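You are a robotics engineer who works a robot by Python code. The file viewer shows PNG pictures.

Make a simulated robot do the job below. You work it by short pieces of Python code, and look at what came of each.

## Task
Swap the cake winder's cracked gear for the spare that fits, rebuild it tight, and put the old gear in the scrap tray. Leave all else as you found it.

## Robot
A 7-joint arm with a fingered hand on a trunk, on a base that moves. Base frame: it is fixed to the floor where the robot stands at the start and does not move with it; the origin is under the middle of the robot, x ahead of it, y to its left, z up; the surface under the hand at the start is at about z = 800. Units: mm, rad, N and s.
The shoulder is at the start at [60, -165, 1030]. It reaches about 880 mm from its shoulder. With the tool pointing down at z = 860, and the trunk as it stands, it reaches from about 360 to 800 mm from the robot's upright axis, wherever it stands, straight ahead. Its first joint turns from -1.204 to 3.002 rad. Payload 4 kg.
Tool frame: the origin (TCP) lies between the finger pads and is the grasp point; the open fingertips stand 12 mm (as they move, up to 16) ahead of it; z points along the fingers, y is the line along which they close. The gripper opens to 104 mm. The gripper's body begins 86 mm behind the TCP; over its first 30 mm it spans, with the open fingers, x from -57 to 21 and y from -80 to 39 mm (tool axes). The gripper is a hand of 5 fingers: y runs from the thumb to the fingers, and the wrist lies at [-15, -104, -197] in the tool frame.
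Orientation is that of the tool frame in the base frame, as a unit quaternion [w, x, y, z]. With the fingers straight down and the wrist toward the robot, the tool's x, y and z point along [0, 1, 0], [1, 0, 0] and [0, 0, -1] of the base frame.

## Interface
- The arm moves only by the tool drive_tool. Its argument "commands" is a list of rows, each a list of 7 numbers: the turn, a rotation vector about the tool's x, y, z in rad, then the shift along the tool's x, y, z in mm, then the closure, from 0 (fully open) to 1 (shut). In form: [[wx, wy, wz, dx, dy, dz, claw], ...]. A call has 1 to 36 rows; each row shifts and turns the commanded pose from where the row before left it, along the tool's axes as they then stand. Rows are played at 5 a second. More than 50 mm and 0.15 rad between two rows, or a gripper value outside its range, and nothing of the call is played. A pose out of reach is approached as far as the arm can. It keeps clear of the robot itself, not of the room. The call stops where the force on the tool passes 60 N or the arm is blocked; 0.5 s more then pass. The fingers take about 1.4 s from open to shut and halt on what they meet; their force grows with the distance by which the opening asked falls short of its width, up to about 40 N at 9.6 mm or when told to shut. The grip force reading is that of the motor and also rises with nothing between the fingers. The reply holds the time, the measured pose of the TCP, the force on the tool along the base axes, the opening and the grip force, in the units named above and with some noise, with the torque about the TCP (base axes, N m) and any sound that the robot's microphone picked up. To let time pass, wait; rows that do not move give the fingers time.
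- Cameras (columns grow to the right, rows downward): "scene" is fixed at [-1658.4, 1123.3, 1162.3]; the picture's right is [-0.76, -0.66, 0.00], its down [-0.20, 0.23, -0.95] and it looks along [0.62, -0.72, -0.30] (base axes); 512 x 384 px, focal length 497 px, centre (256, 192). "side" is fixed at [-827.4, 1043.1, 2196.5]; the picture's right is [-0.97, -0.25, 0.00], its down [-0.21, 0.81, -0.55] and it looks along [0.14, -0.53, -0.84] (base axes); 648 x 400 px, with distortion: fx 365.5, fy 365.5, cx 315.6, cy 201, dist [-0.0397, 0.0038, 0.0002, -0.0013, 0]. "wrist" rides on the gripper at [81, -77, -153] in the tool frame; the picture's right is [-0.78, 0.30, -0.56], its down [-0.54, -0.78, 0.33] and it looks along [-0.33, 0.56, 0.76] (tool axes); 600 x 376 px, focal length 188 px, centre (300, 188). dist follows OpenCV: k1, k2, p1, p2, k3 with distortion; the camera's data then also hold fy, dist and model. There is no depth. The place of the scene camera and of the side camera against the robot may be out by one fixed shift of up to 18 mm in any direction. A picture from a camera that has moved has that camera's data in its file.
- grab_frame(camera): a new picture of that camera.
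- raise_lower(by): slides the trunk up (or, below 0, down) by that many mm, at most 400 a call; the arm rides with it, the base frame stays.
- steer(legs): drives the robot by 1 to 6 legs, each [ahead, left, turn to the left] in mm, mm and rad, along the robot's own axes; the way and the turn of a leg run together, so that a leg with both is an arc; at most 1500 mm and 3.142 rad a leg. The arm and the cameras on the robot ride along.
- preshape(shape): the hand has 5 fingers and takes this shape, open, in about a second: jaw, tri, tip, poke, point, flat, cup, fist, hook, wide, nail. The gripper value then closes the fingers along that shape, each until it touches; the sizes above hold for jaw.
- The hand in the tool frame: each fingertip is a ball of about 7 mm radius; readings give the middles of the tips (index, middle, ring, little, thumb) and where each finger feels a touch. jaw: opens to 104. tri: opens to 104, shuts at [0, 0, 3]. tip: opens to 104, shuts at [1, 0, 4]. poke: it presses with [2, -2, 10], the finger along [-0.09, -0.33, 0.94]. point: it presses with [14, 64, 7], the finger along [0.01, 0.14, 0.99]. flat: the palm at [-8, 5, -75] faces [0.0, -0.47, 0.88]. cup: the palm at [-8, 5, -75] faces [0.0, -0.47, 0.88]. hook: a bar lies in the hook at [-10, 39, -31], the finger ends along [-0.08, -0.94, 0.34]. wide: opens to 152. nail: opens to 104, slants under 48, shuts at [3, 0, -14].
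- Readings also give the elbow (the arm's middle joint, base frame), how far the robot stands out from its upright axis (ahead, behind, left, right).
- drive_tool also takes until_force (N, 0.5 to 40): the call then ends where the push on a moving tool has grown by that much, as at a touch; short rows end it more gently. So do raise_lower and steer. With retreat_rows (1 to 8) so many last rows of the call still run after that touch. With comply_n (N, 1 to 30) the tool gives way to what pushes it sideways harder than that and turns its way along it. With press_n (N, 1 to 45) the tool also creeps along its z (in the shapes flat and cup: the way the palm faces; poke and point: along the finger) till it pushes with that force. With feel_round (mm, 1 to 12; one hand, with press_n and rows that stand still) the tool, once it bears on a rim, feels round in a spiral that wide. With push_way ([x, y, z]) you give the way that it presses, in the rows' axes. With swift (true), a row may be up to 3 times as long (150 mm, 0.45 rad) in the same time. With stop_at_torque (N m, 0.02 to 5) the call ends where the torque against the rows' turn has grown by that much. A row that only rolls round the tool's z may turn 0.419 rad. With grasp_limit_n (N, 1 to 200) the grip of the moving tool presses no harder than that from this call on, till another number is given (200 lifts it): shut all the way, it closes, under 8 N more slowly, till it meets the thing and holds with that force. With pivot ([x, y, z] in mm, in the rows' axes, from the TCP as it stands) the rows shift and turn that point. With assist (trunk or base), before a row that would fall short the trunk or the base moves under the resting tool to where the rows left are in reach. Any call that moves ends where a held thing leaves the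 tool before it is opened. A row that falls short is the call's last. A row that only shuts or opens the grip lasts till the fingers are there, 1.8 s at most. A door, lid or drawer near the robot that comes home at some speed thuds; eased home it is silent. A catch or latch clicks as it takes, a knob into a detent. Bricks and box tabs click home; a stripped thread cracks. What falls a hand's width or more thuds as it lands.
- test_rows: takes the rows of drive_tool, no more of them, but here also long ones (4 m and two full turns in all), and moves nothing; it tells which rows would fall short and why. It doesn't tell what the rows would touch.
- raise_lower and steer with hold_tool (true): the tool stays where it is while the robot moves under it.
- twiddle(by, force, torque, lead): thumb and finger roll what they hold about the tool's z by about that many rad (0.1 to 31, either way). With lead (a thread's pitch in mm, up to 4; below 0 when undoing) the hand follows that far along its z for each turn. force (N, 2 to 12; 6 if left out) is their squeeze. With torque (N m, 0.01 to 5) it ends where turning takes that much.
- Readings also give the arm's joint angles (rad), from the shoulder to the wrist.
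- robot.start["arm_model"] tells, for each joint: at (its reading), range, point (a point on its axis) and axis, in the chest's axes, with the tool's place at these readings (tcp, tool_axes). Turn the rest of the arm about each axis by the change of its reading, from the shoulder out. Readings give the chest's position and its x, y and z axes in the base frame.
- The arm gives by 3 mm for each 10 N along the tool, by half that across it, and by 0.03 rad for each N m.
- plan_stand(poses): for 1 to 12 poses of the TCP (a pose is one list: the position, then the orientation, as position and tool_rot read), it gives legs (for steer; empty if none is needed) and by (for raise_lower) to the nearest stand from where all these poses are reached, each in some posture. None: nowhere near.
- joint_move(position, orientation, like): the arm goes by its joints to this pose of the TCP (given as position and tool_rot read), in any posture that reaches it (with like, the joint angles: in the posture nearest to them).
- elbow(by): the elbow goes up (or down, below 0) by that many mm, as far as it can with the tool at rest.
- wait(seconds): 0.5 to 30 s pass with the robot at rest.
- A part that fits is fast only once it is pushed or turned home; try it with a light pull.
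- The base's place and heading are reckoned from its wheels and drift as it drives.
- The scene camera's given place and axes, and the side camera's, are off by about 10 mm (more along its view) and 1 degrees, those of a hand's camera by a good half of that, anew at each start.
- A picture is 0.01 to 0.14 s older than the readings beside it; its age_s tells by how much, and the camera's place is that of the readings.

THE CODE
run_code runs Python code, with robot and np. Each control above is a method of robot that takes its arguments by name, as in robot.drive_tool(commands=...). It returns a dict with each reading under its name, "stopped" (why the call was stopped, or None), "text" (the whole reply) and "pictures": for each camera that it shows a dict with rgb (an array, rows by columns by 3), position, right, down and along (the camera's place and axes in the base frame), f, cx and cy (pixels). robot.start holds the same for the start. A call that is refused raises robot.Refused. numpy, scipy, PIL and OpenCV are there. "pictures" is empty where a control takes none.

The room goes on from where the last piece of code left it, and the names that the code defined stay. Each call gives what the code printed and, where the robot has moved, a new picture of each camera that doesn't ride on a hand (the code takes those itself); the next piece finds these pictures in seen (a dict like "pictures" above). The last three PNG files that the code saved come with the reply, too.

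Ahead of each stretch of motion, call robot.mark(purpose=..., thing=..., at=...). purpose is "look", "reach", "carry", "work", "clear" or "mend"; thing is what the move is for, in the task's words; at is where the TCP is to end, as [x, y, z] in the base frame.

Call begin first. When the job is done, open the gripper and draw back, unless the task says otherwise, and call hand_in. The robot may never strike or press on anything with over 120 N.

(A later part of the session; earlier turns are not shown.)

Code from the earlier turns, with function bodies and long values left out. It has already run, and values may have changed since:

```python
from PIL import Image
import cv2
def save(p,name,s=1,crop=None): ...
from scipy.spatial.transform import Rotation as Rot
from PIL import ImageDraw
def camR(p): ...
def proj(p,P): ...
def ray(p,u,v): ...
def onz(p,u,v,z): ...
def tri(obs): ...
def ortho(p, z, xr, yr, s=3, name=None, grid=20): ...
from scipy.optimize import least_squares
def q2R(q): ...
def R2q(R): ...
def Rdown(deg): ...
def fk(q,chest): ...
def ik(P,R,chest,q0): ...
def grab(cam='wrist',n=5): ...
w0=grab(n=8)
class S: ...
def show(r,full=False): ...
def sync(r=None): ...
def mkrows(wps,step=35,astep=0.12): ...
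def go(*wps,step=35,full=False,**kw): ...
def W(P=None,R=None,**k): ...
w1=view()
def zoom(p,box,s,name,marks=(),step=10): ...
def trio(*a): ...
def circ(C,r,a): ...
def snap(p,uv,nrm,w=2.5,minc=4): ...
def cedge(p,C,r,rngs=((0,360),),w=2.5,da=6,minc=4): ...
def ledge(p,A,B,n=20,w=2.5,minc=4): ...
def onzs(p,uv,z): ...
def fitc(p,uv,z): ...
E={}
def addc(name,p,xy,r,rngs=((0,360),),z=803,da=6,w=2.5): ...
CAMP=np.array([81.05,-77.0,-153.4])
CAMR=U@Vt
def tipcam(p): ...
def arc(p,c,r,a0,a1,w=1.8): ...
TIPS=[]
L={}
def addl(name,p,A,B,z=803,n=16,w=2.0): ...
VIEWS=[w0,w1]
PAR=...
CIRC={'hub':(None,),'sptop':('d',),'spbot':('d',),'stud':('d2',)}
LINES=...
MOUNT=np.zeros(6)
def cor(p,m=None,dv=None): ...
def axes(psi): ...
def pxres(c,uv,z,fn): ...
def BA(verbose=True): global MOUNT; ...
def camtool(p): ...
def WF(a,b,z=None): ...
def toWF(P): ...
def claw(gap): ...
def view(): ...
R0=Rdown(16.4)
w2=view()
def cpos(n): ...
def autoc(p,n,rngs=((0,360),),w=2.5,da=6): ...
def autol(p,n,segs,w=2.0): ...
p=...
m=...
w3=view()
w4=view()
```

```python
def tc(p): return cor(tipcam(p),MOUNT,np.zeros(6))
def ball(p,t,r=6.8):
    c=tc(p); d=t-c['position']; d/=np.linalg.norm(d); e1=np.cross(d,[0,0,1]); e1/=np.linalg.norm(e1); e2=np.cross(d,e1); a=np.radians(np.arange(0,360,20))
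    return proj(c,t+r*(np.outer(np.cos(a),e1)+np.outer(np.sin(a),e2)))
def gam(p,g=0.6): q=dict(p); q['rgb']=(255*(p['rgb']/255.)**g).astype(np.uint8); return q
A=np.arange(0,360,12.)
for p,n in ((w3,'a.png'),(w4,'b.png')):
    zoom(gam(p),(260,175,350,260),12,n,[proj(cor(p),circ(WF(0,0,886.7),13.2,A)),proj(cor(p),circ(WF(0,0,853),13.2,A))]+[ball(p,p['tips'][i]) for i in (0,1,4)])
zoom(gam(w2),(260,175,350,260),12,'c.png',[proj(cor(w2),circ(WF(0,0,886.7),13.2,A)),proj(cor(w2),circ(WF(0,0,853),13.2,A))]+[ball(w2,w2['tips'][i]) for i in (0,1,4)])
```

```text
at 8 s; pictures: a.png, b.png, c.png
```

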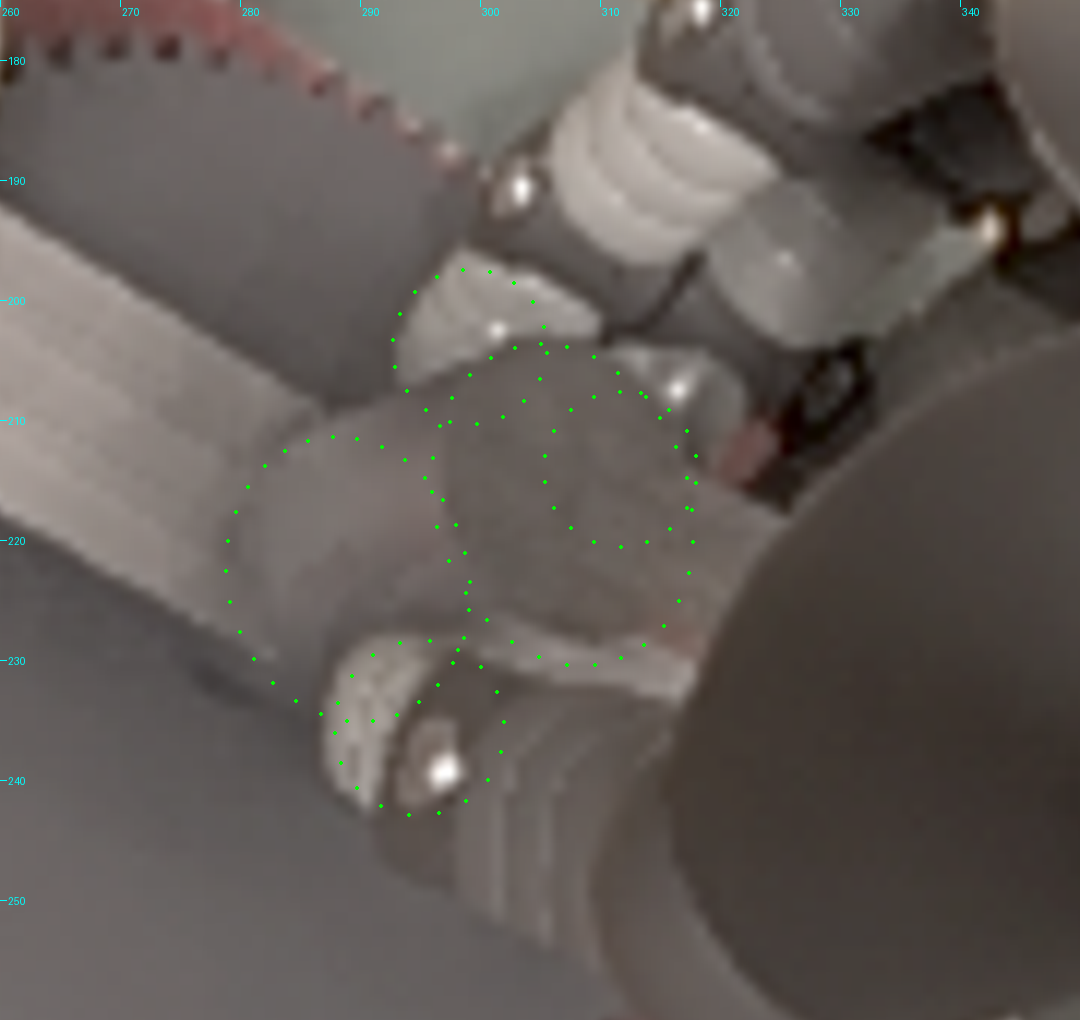

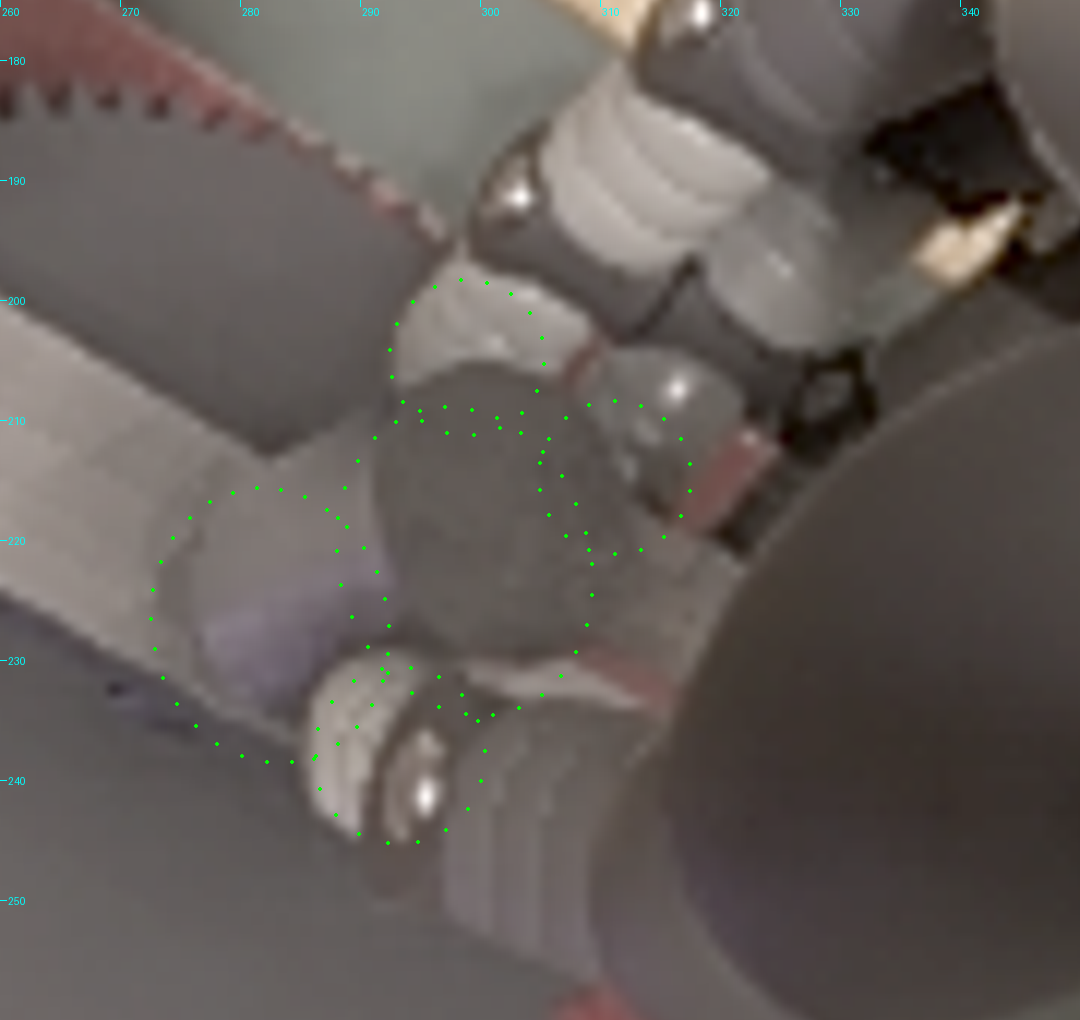

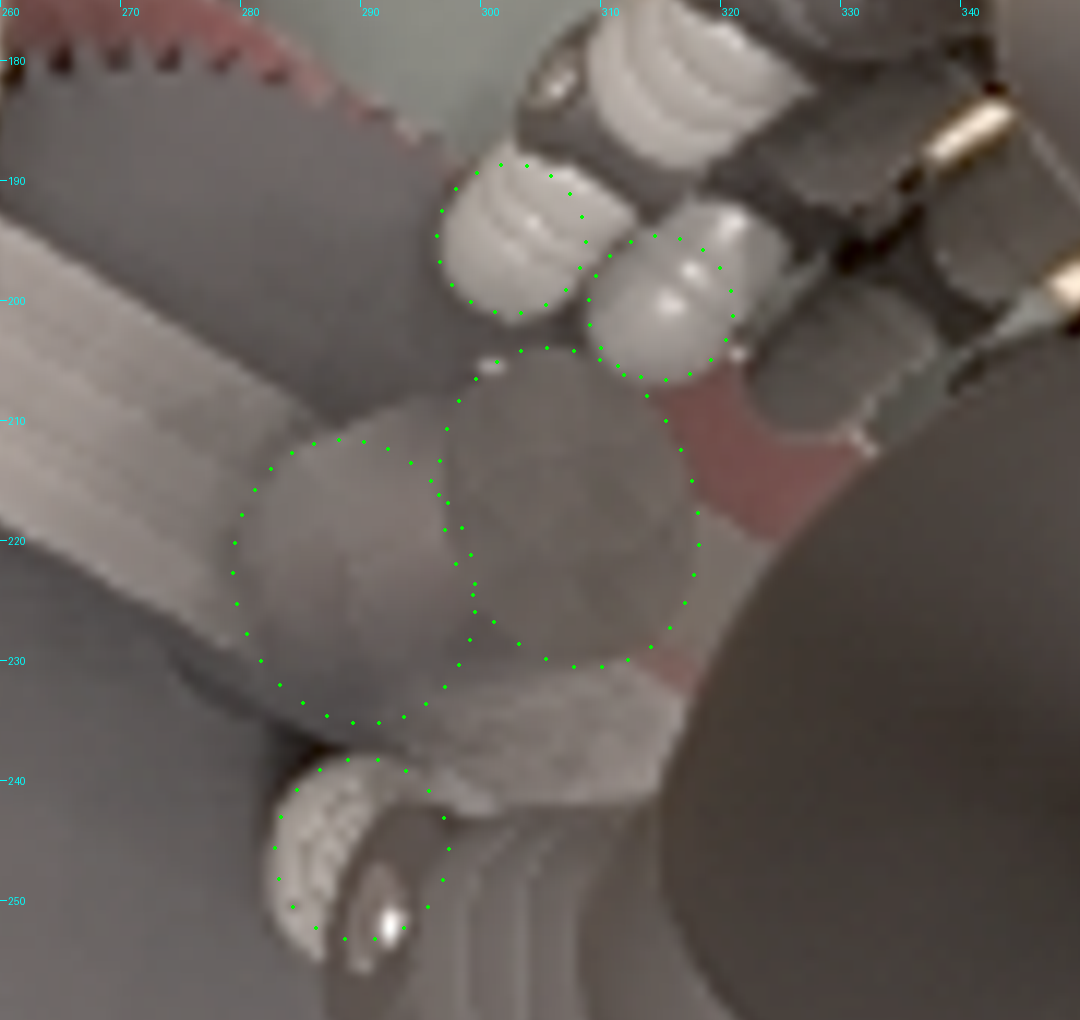

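```python
def localize(p,circs={},lines={},it=2,quiet=False):
    p['dv']=np.zeros(6); A=np.array([PAR['Ax'],PAR['Ay']])
    import io,contextlib
    for k in range(it):
        with contextlib.redirect_stdout(io.StringIO()):
            cu={n:autoc(p,n,r,w=3 if k==0 else 1.5,da=20 if PAR[n+'_r']<6 else 6) for n,r in circs.items()}; lu={n:autol(p,n,s,w=3 if k==0 else 1.5) for n,s in lines.items()}
        def f(x):
            c=cor(p,MOUNT,x*[.001,.001,.001,1,1,1]); out=[]
            for n,uv in cu.items():
                C=cpos(n); out.append(pxres(c,uv,C[2],lambda X:np.linalg.norm(X-C[:2],axis=1)-PAR[n+'_r'])/.3*min(1,np.sqrt(12/len(uv))))
            for n,uv in lu.items():
                zk,pk,ax=LINES[n]; e=axes(PAR[pk])[ax]; out.append(pxres(c,uv,PAR[zk],lambda X:(X-A)@e-PAR[n])/.4)
            r=np.concatenate(out); f.r=r
            return np.r_[np.sign(r)*np.sqrt(np.log1p(r*r)),x[:3]/2.5,x[3:]/1.0]
        s=least_squares(f,p['dv']/[.001,.001,.001,1,1,1]); p['dv']=s.x*[.001,.001,.001,1,1,1]
    p['lP']=p['tP']+p['dv'][3:]; p['lR']=Rot.from_rotvec(p['dv'][:3]).as_matrix()@p['tR']
    print('dv',s.x.round(1),'med res',np.median(np.abs(f.r)).round(2),'TCP WF',toWF(p['lP']).round(1),p['lP'][2].round(1),'reading WF',toWF(p['rP']).round(1),p['rP'][2])
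    p['marks']=list(cu.values())+list(lu.values())
CC={'sptop':((-100,130),),'spbot':((80,280),),'stud':((0,360),)}
LL={'bleft':((-62,-15),(45,62)),'mfar':((135,188),(0,50)),'mleft':((-60,0),(65,120)),'mnear':((-150,130),),'bright':((-65,-35),)}
for p in (w3,w4): localize(p,CC,LL); VIEWS.append(p)
def fitz(p,uv,xy,r,z0):
    c=cor(p); s=least_squares(lambda v:pxres(c,uv,v[0],lambda X:np.linalg.norm(X-xy,axis=1)-r),[z0],loss='soft_l1',f_scale=.3); return s.x,np.std(s.fun)
for p,z in ((w3,887),(w4,892)):
    uv=cedge(cor(p),WF(0,0,z),13.2,((0,200),),w=2.5,minc=2); print(fitz(p,uv,WF(0,0),13.2,z),fitc(cor(p),uv,z))
zoom(gam(w4),(260,175,350,260),12,'a.png',[uv,proj(cor(w4),circ(WF(0,0,853),13.2,A))])
```

```text
dv [ 0.2 -0.4 -0.4 -1.3  0.   0.7] med res 0.22 TCP WF [ 1.2 -3.1] 879.3 reading WF [ 1.6 -1.9] 878.9
dv [ 0.8  0.2 -0.6 -1.7 -0.7 -0.4] med res 0.2 TCP WF [ 1.  -1.5] 891.9 reading WF [ 1.  -0.4] 893.1
(array([887.55786875]), np.float64(1.0147873463246808)) (array([478.63913941, -39.47022874,  13.4425602 ]), np.float64(1.1081520552759216))
(array([891.84975412]), np.float64(0.7829625129678396)) (array([478.3127404 , -39.34862065,  14.04507688]), np.float64(0.8549907800024792))
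at 8 s; pictures: a.png
```

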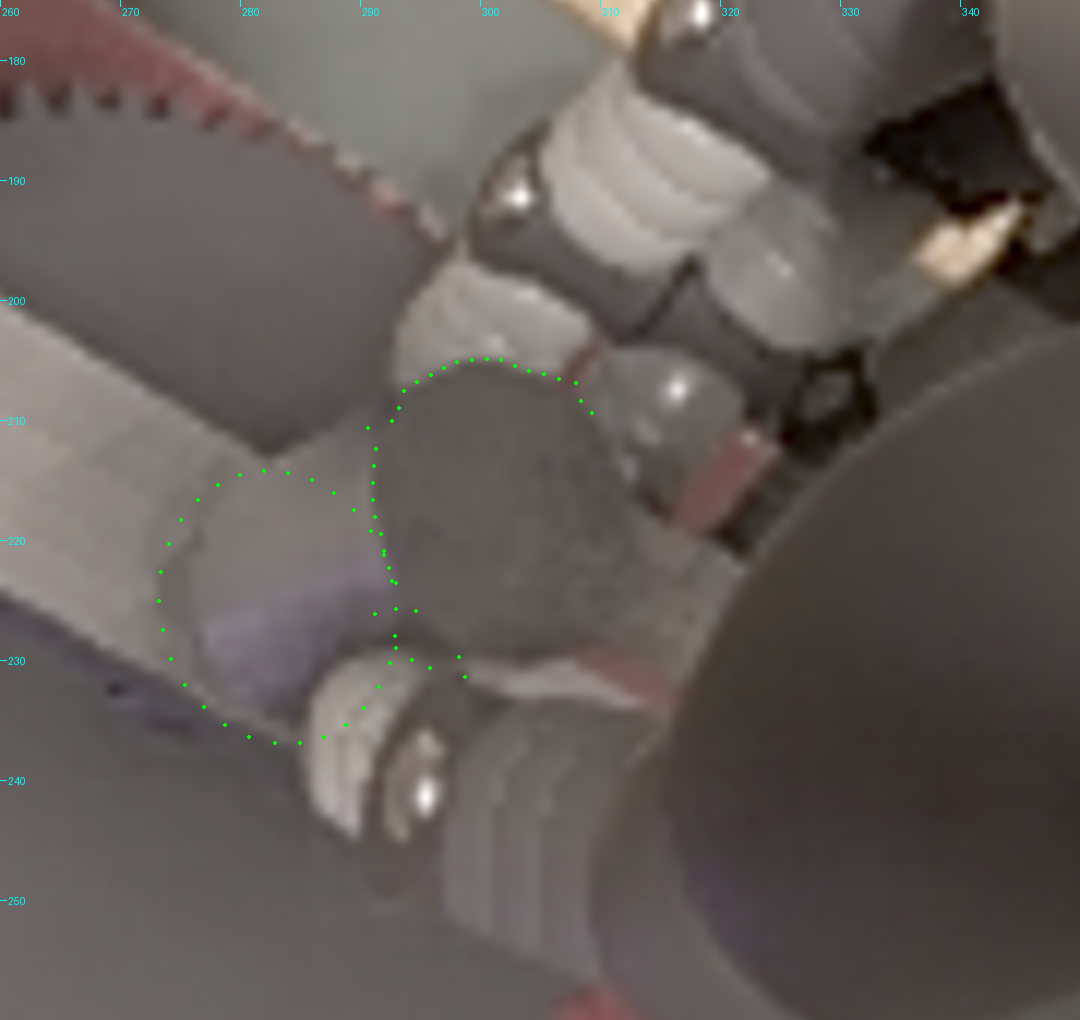

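```python
def dW(a=0,b=0,z=0):
    ea,eb=axes(PAR['psi']); return np.r_[a*ea+b*eb,z]
robot.mark(purpose='mend',thing="grip the winder's crank anew, deeper",at=list(WF(2.3,-1.2,877)))
P=S.P.copy()
go(W(P+[0,0,-5],n=1),W(P+dW(0.5,0.3,-6),c=0.66,n=2),W(P+dW(1.3,0.5,-15),n=2))
go(W(c=1.0,n=1),W(n=2),grasp_limit_n=30)
w5=view(); localize(w5,CC,LL); VIEWS.append(w5)
zoom(gam(w5),(260,175,350,260),12,'a.png',[proj(cor(w5),circ(WF(0,0,886.7),13.2,A))]+[ball(w5,w5['tips'][i]) for i in (0,1,4)])
```

```text
t 10.8 pos [478.5, -37.3, 877.6] yaw 16.3 z [ 0.    -0.003 -1.   ] F [0.5, -0.7, -0.2] M [0.02, 0.0, 0.02] gap 34.2 ff 0.2 stopped None
    fingertips: [[6.1, 24.5, 4.3], [-10.4, 23.6, 3.7], [-27.9, 26.1, -0.2], [-42.7, 27.4, -13.0], [0.9, -26.8, 3.2]] | joint angles: [1.281, 0.705, -1.084, 2.208, 0.976, -1.639, 1.03] | elbow: [321.7, -371.3, 964.0] | joints allow a turn about the tool's z of: [2.443, -3.84]
t 12.3 pos [478.3, -37.4, 877.8] yaw 16.3 z [ 0.    -0.003 -1.   ] F [-1.2, -0.9, -0.6] M [0.0, -0.01, 0.01] gap 15.2 ff 20.7 stopped None
    mean force: [0.2, -0.3, -0.04] | fingertips: [[6.7, 15.3, 3.2], [-10.7, 11.2, 4.4], [-27.3, 7.5, -0.3], [-42.7, 9.5, -12.1], [-0.4, -17.6, 2.7]] | touch: [[5.3, 10.8, 3.6], [-8.3, 7.3, 3.9], -, [-40.1, 4.9, -11.8], [0.0, -13.8, 2.5]] | joint angles: [1.283, 0.705, -1.084, 2.208, 0.977, -1.639, 1.03] | elbow: [321.7, -371.3, 964.0] | joints allow a turn about the tool's z of: [2.443, -3.84]
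camera says TCP [476.7 -38.1 877.6] WF [ 1.7 -0.8] yaw 16.28 z [-0.001 -0.006 -1.   ]
dv [ 0.9 -0.8 -1.1 -0.5  0.6  0.6] med res 0.22 TCP WF [ 2.3 -1.2] 878.2 reading WF [1.9 0.9] 877.8
at 12 s; pictures: scene, side, a.png
```

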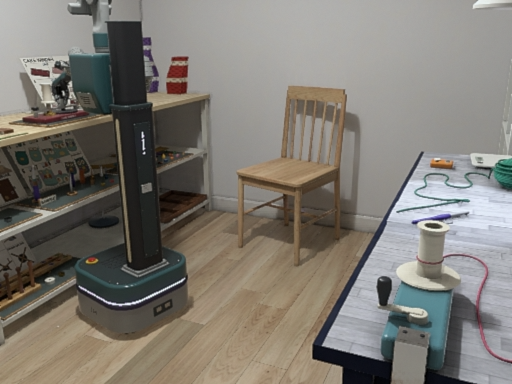

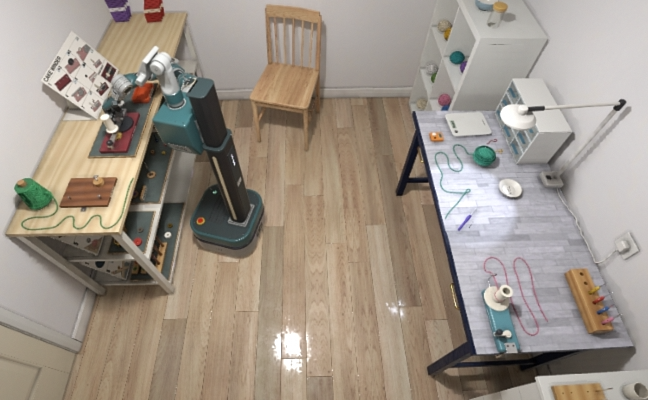

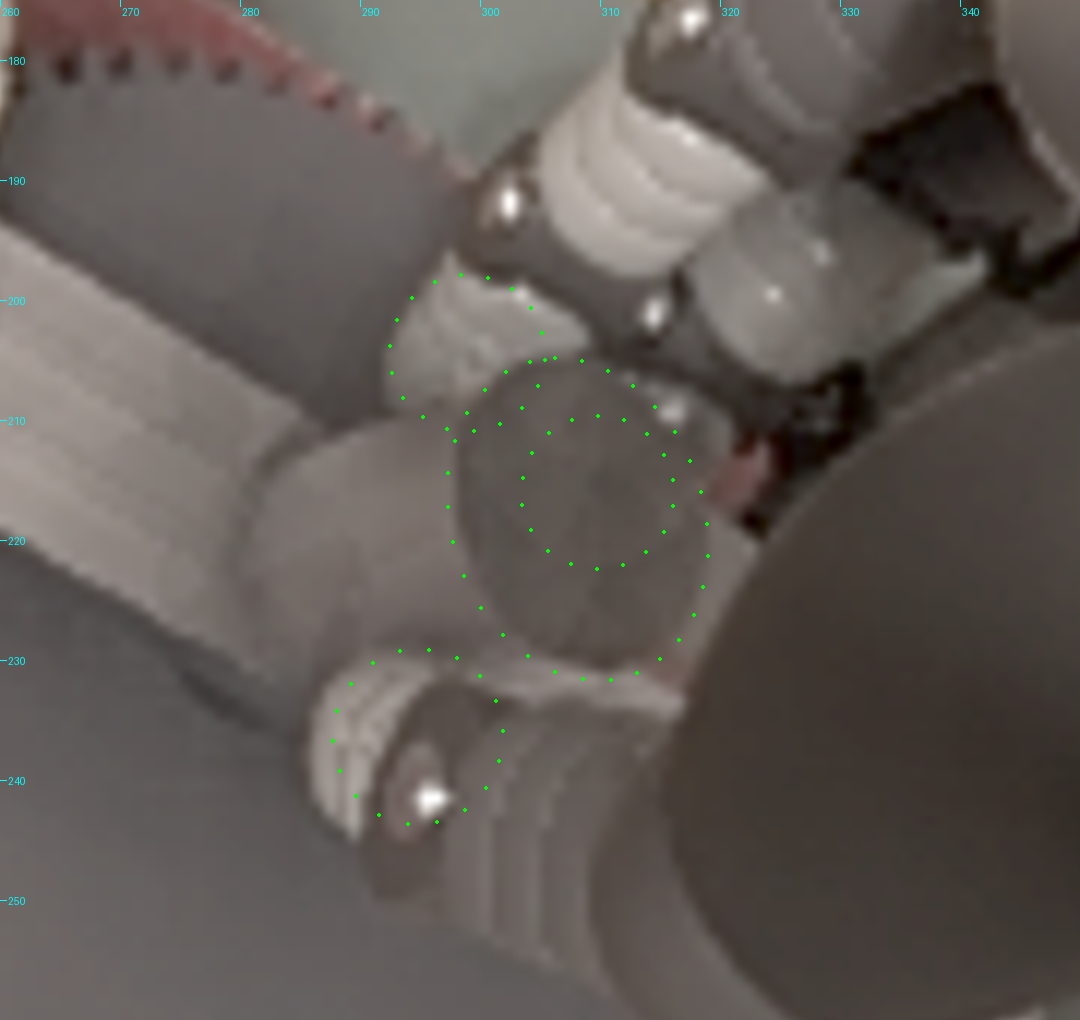

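```python
def orthoW(p,z,ar,br,s=3,name=None,grid=20,raw=False,g=None):
    c=p if raw else cor(p)
    a=ar[1]-(np.arange(int((ar[1]-ar[0])*s))+.5)/s; b=br[1]-(np.arange(int((br[1]-br[0])*s))+.5)/s
    B,Aa=np.meshgrid(b,a,indexing='ij'); ea,eb=axes(PAR['psi']); XY=np.array([PAR['Ax'],PAR['Ay']])+Aa[...,None]*ea+B[...,None]*eb
    uv=proj(c,np.dstack([XY,np.full_like(B,z)])).astype(np.float32)-0.5
    rgb=p['rgb'] if g is None else gam(p,g)['rgb']
    im=Image.fromarray(cv2.remap(rgb,uv[...,0],uv[...,1],cv2.INTER_CUBIC))
    if grid:
        d=ImageDraw.Draw(im)
        As=range(int(np.ceil(ar[0]/grid))*grid,int(ar[1])+1,grid); Bs=range(int(np.ceil(br[0]/grid))*grid,int(br[1])+1,grid)
        for y in Bs:
            d.text((2,(br[1]-y)*s-5),str(y),fill=(0,255,255))
            for x in As:
                u,v=(ar[1]-x)*s,(br[1]-y)*s; d.line([u-2,v,u+2,v],fill=(0,255,255)); d.line([u,v-2,u,v+2],fill=(0,255,255))
        for x in As: d.text(((ar[1]-x)*s-10,2),str(x),fill=(0,255,255))
    if name: im.save(name)
    return im
orthoW(w1,802,(-380,420),(-160,400),2,'a.png',40); orthoW(w0,802,(-380,420),(-160,400),2,'b.png',40);
```

```text
at 12 s; pictures: a.png, b.png
```

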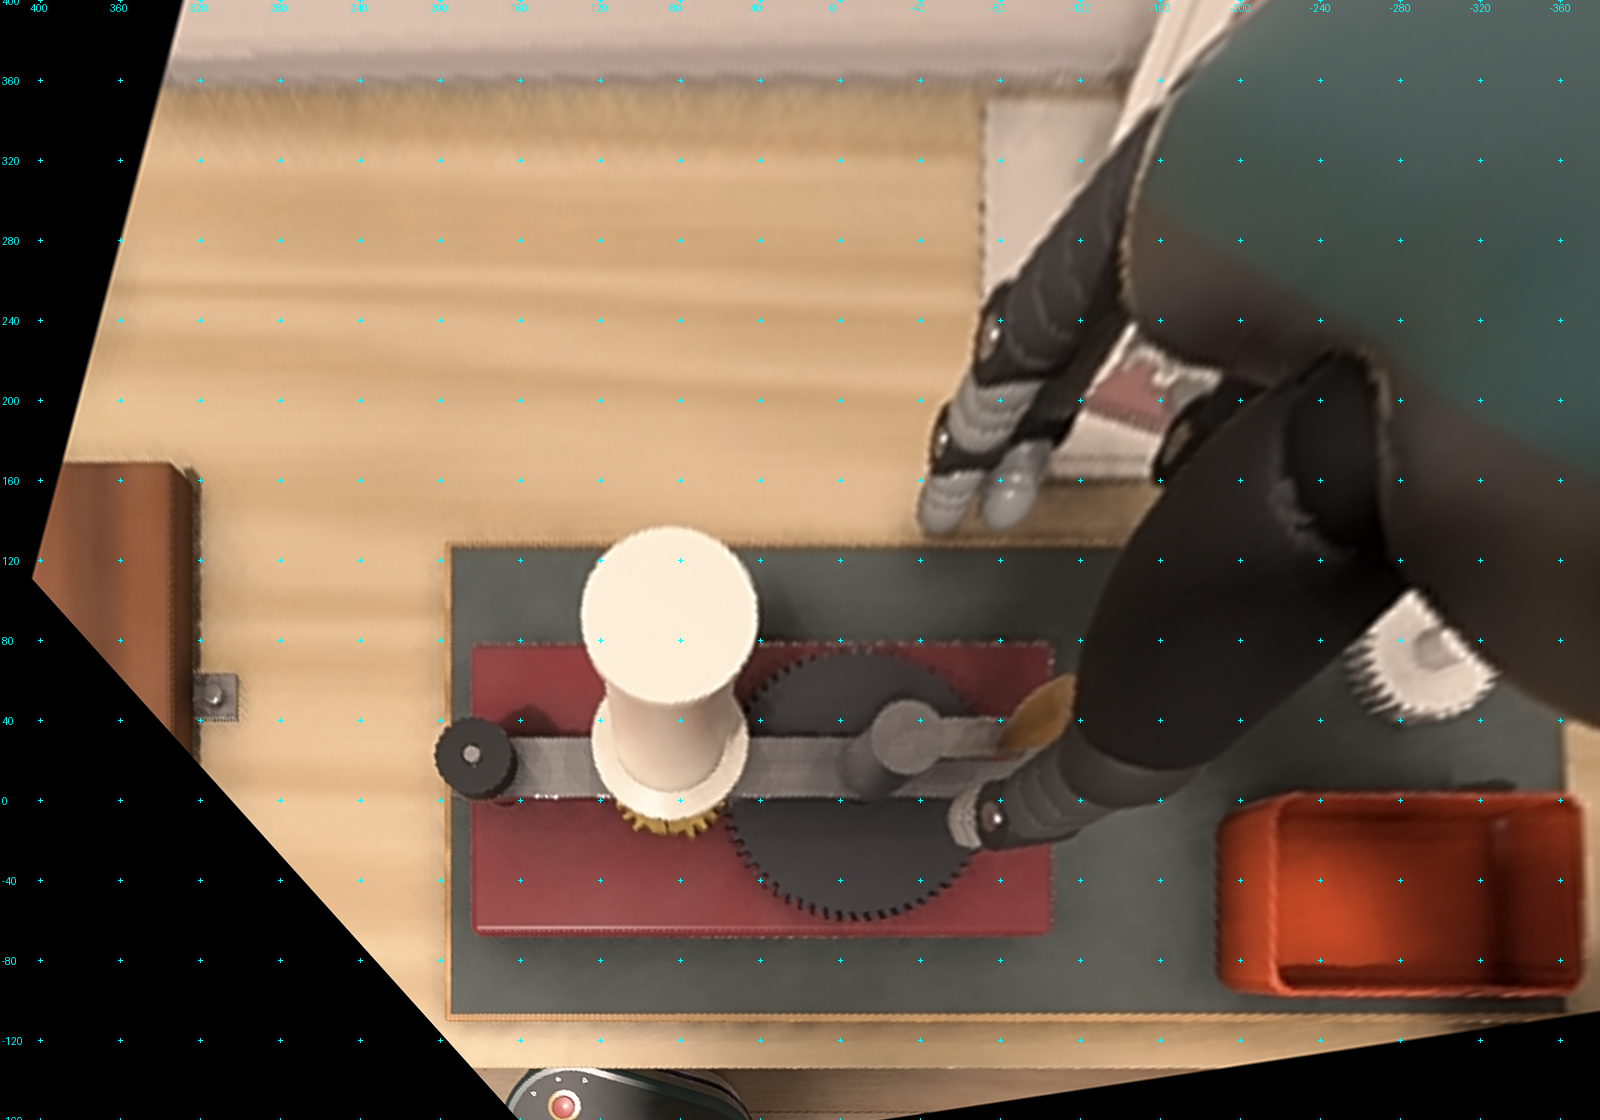

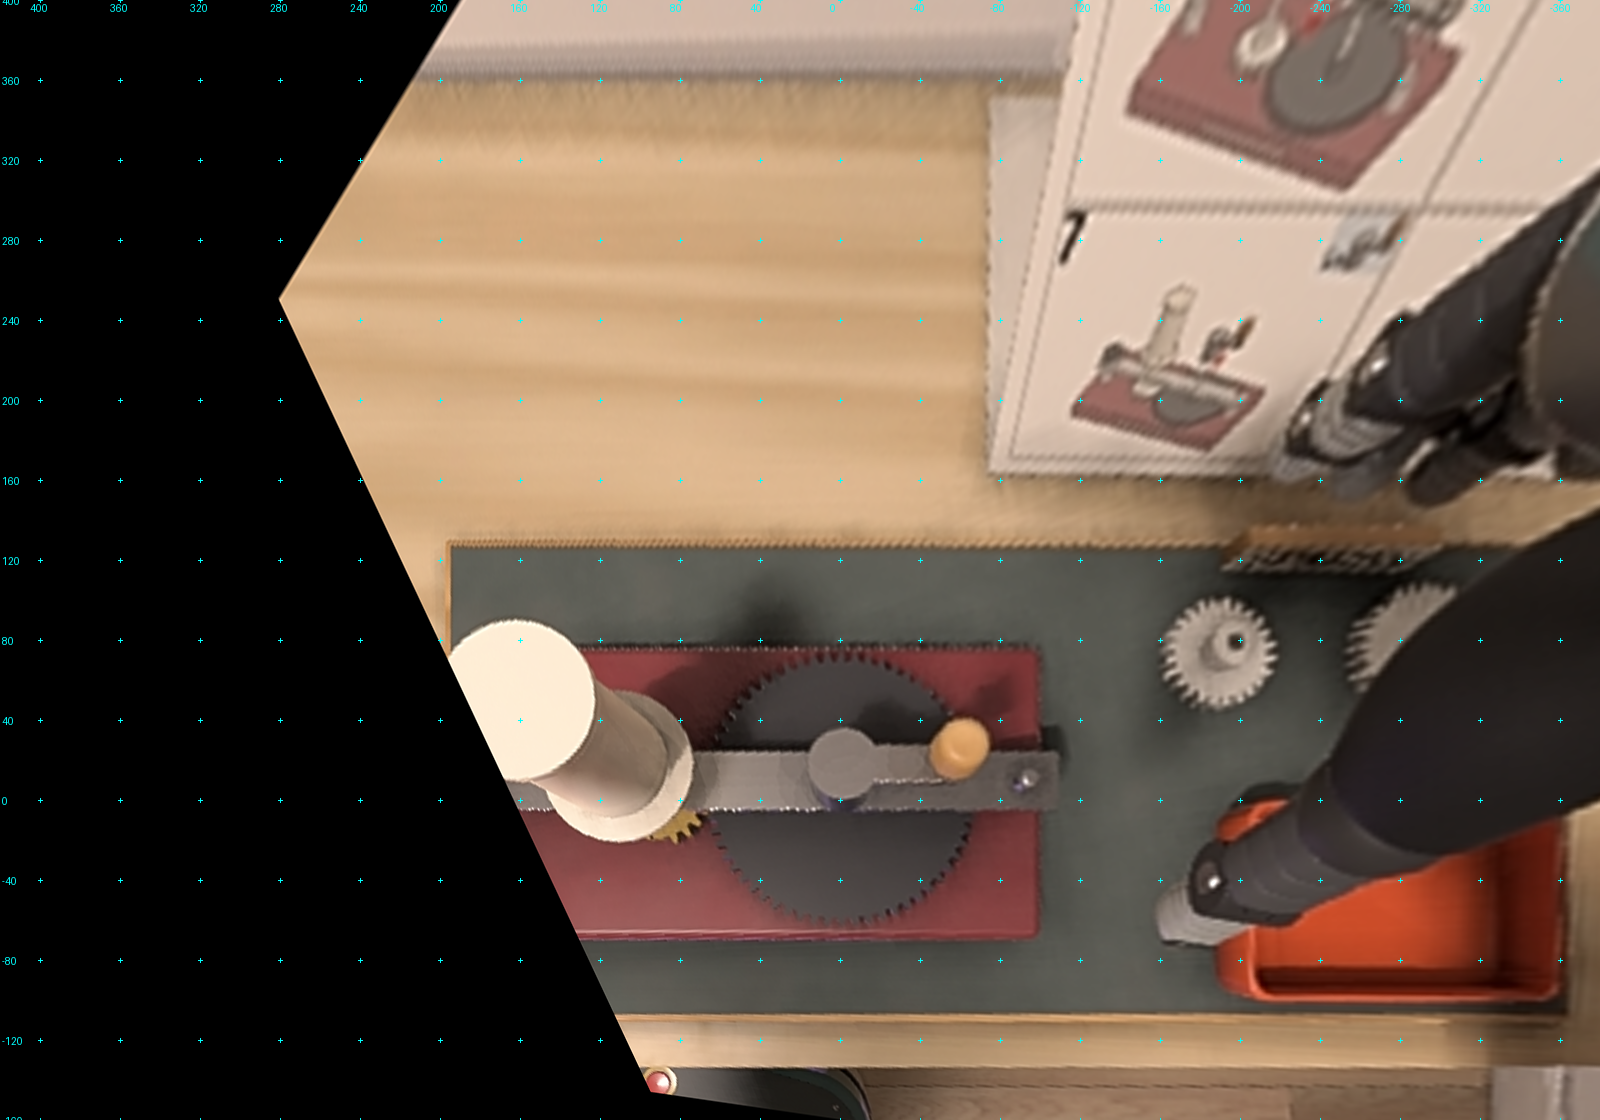

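```python
G_crank=dict(P=S.P.copy(),R=S.R.copy(),view=w5,read=S.last)
robot.mark(purpose='work',thing='pull the crank off its axle',at=list(S.P+[0,0,45]))
go(W(S.P+[0,0,45],n=6),until_force=25)
w6=view(); localize(w6,CC,LL); VIEWS.append(w6)
zoom(gam(w6),(220,160,360,280),9,'a.png',[proj(cor(w6),circ(WF(0,0,886.7+45),13.2,A))])
```

```text
t 14.6 pos [476.9, -37.6, 923.2] yaw 16.3 z [ 0.    -0.003 -1.   ] F [0.3, 0.1, -1.3] M [0.0, 0.04, 0.02] gap 10.8 ff 30.2 stopped None
    fingertips: [[12.7, 12.9, 4.5], [-11.4, 11.1, 3.7], [-27.5, 6.1, -0.2], [-41.9, 9.5, -13.1], [0.9, -16.9, 2.2]] | touch: [[10.9, 9.1, 3.7], [-7.0, 7.8, 4.6], -, [-39.5, 5.2, -13.7], [0.9, -13.3, 3.3]] | joint angles: [1.367, 0.677, -1.023, 2.176, 1.077, -1.71, 1.016] | elbow: [333.0, -366.4, 984.5] | joints allow a turn about the tool's z of: [2.443, -3.84]
camera says TCP [477.7 -38.6 923.1] WF [0.9 0. ] yaw 16.17 z [-0.    -0.004 -1.   ]
dv [ 0.2  1.2  0.8 -1.2  0.6 -0.7] med res 0.16 TCP WF [ 1.9 -0.9] 922.4 reading WF [ 2.1 -0.5] 923.2
at 15 s; pictures: scene, side, a.png
```

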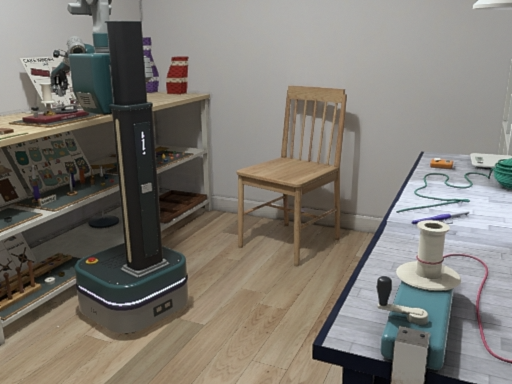

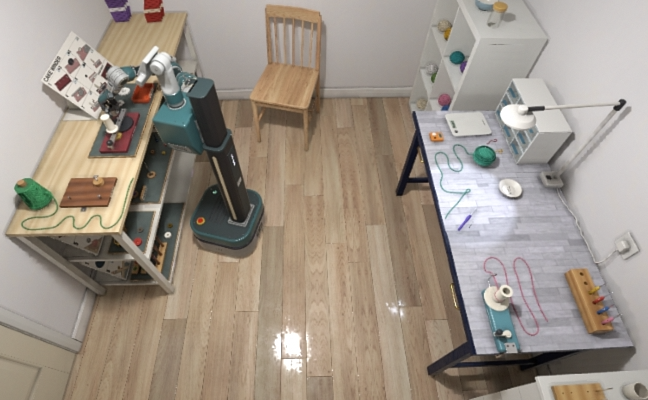

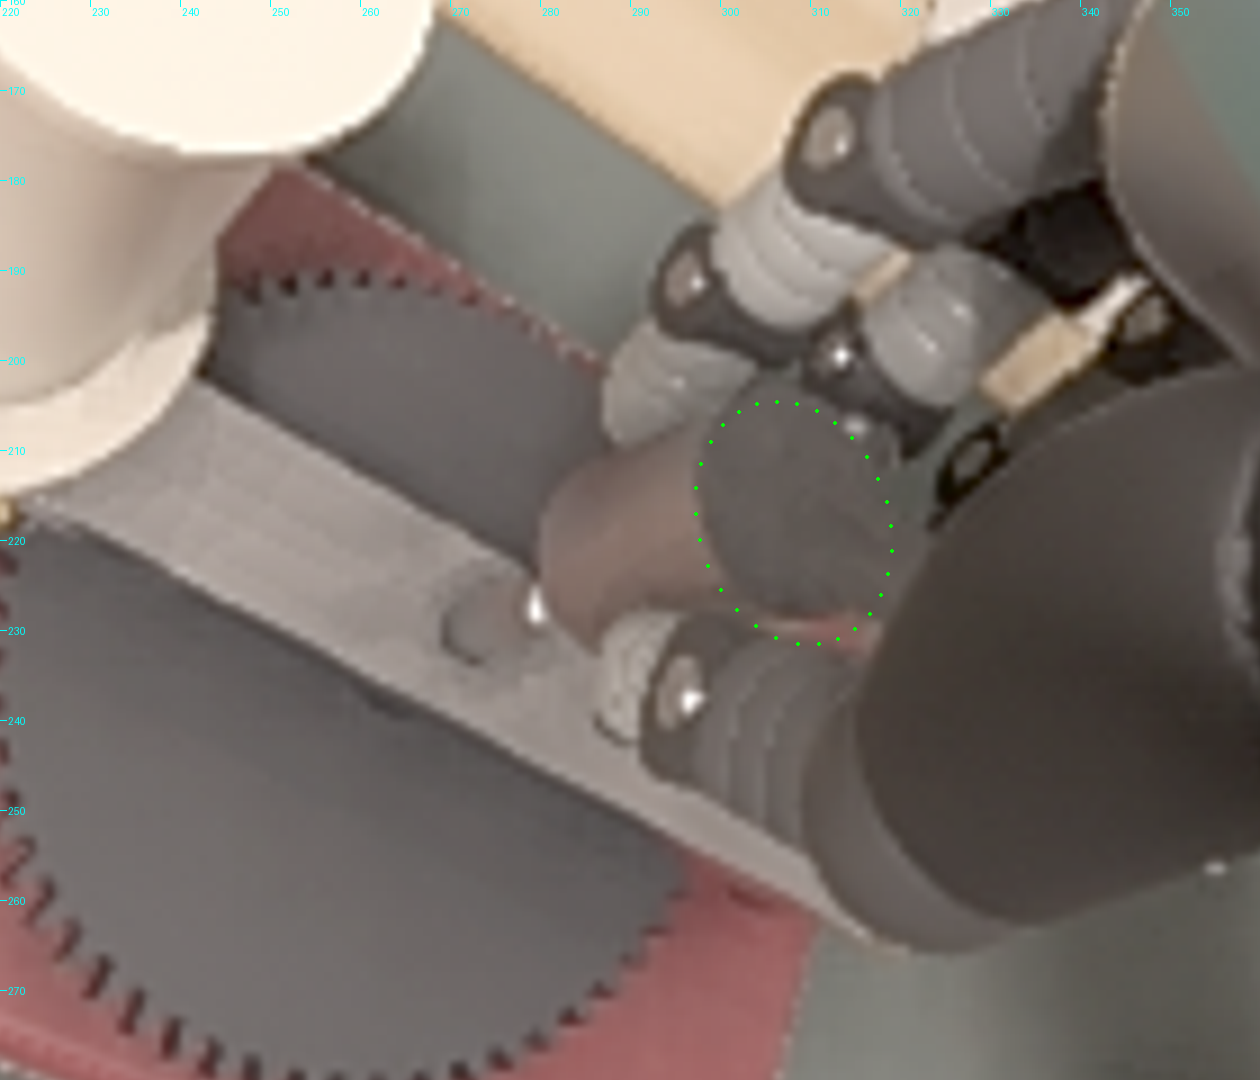

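```python
robot.mark(purpose='carry',thing='the crank, to the free bench behind the mat',at=list(WF(20,225,830)))
go(W(WF(4,60,926)),W(WF(14,170,905)),W(WF(20,215,870)),W(WF(20,225,846)),step=30,grasp_limit_n=16)
w7=view()
go(W(S.P+[0,0,-28],n=10),until_force=3)
w8=view(); save(w8,'a.png',2.6); zoom(gam(w8),(240,160,360,280),9,'b.png')
```

```text
t 17.1 pos [690.0, 42.9, 847.2] yaw 16.3 z [-0.002 -0.003 -1.   ] F [0.2, -0.4, -0.2] M [-0.02, 0.0, 0.0] gap 11.8 ff 11.3 stopped None
    fingertips: [[5.4, 13.7, 3.4], [-10.7, 10.8, 2.8], [-27.5, 6.1, -0.2], [-43.6, 10.4, -12.2], [-0.2, -18.7, 2.2]] | touch: [[3.6, 11.5, 3.8], [-8.0, 7.4, 4.0], -, -, [-0.3, -13.0, 2.7]] | joint angles: [1.368, 0.262, -1.178, 1.262, 0.887, -1.304, 0.641] | elbow: [385.9, -234.9, 970.1] | joints allow a turn about the tool's z of: [1.571, -1.222]
camera says TCP [690.9  41.8 845.9] WF [ 18.4 227.2] yaw 16.27 z [-0.003 -0.006 -1.   ]
t 19.4 pos [690.3, 41.7, 820.5] yaw 16.3 z [ 0.    -0.003 -1.   ] F [1.1, -0.3, -0.7] M [0.01, -0.05, 0.02] gap 12.1 ff 11.8 stopped None
    fingertips: [[5.8, 13.6, 4.8], [-12.0, 10.9, 4.3], [-27.5, 6.1, -0.2], [-43.6, 10.4, -12.2], [-1.1, -18.8, 3.6]] | touch: [[4.1, 9.9, 4.7], [-8.3, 6.8, 3.6], -, -, [-1.2, -14.0, 3.1]] | joint angles: [1.323, 0.267, -1.19, 1.265, 0.853, -1.265, 0.649] | elbow: [384.3, -236.8, 958.4] | joints allow a turn about the tool's z of: [1.571, -1.222]
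camera says TCP [690.4  42.4 820.1] WF [ 19.1 226.9] yaw 16.23 z [ 0.001 -0.005 -1.   ]
at 19 s; pictures: scene, side, a.png, b.png
```

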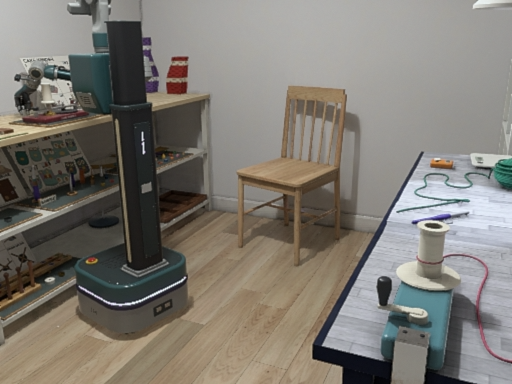

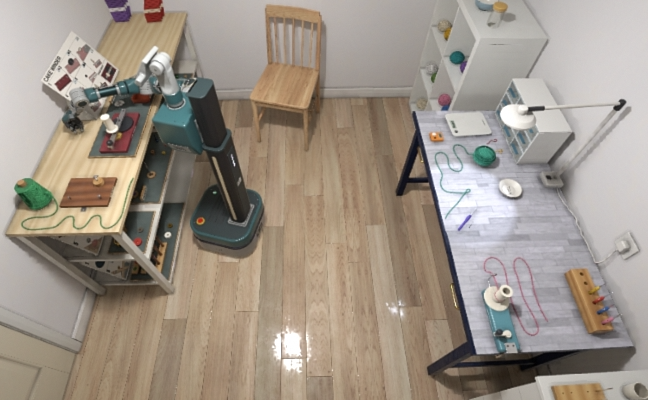

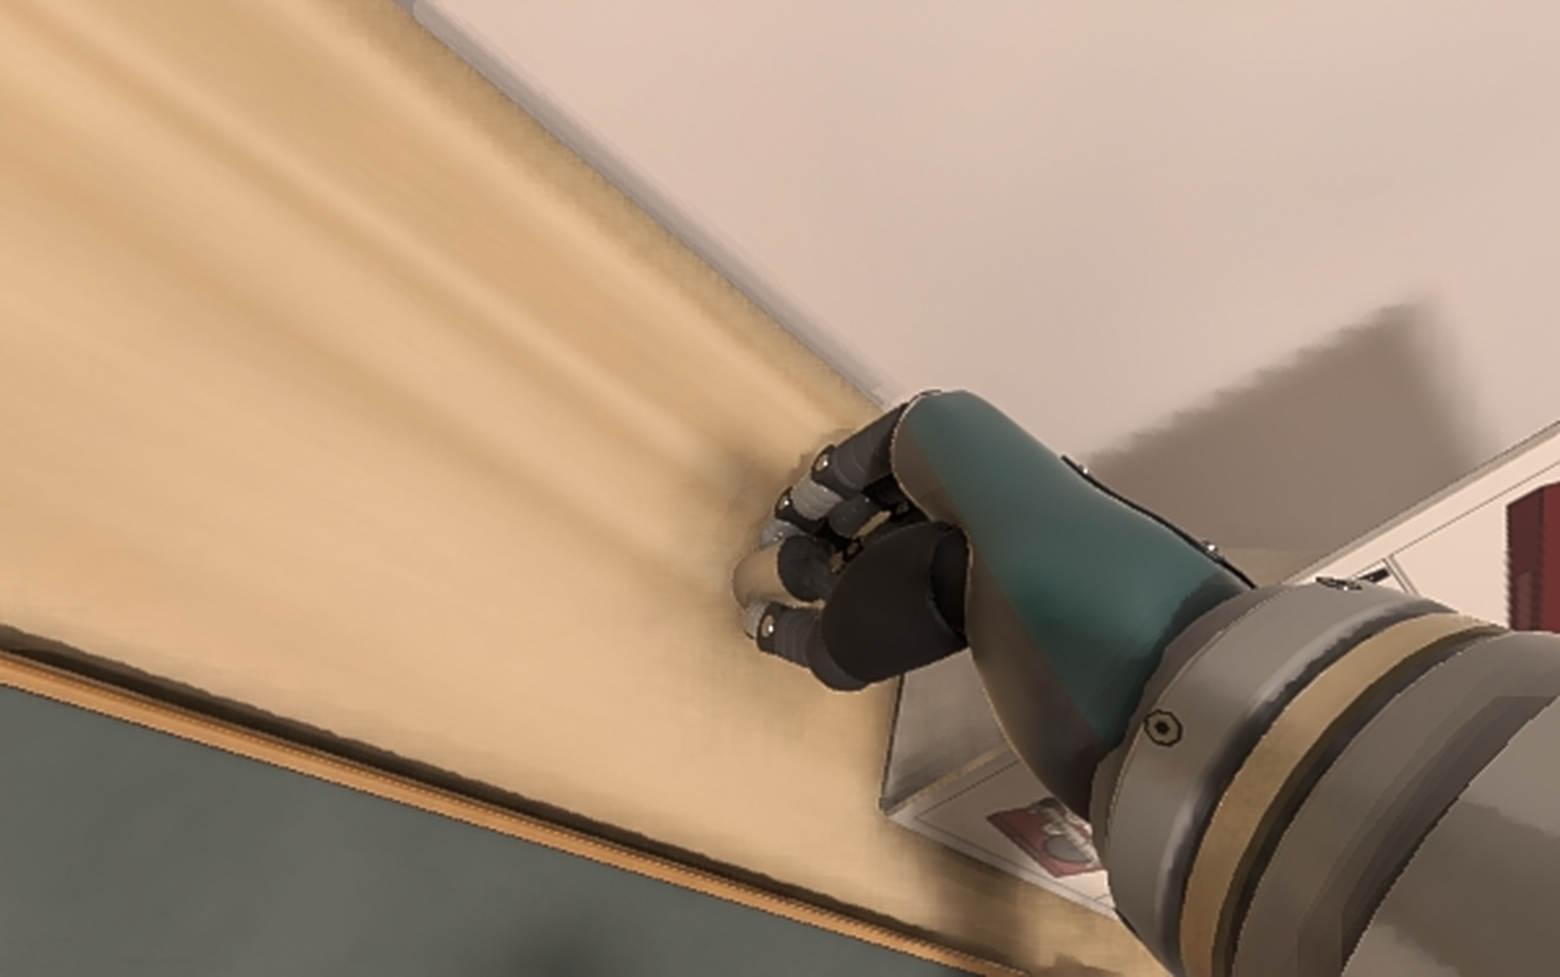

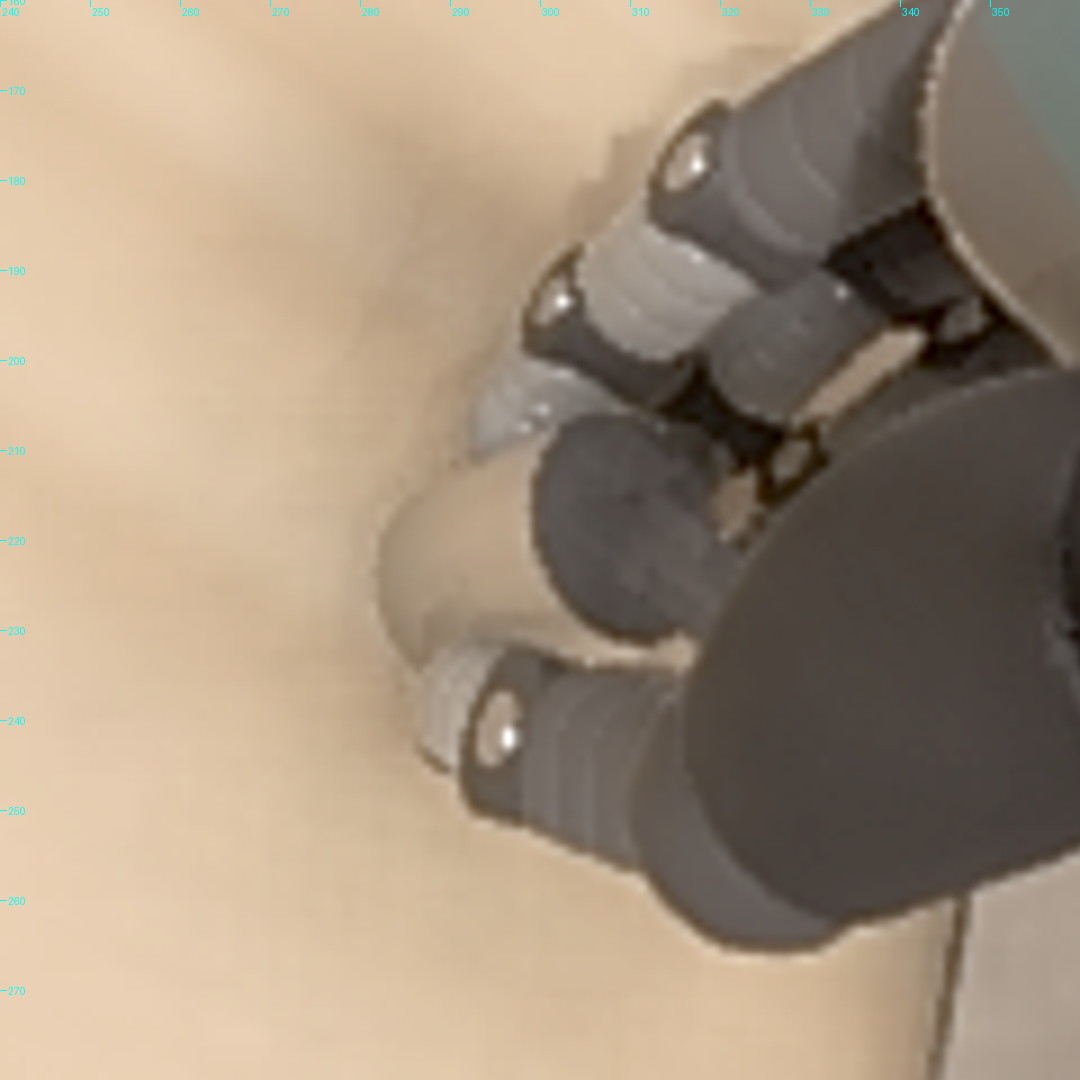

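```python
go(W(S.P+[0,0,-9],n=6),until_force=3)
w9=view(); zoom(gam(w9),(240,160,360,280),9,'b.png')
```

```text
t 20.9 pos [689.6, 42.1, 818.9] yaw 16.3 z [ 0.    -0.003 -1.   ] F [-0.3, -0.4, -0.2] M [0.0, -0.02, -0.03] gap 12.9 ff 13.7 stopped stopped in row 5: the force on the tool changed by as much as was asked; the commanded pose now lies on the row's line, as far along as the tool got
    fingertips: [[6.2, 13.9, 3.2], [-12.0, 10.9, 4.3], [-27.5, 6.1, -0.2], [-43.6, 10.4, -12.2], [-0.1, -19.0, 2.8]] | touch: [[4.0, 9.8, 4.2], [-8.5, 8.0, 4.4], -, -, [-0.5, -13.9, 3.0]] | joint angles: [1.319, 0.269, -1.19, 1.267, 0.852, -1.264, 0.648] | elbow: [383.2, -235.4, 957.9] | joints allow a turn about the tool's z of: [1.571, -1.222] | stopped in row 5: the force on the tool changed by as much as was asked; the commanded pose now lies on the row's line, as far along as the tool got
camera says TCP [691.5  40.3 817.9] WF [ 16.8 227.3] yaw 16.27 z [-0.    -0.004 -1.   ]
at 21 s; pictures: scene, side, b.png
```

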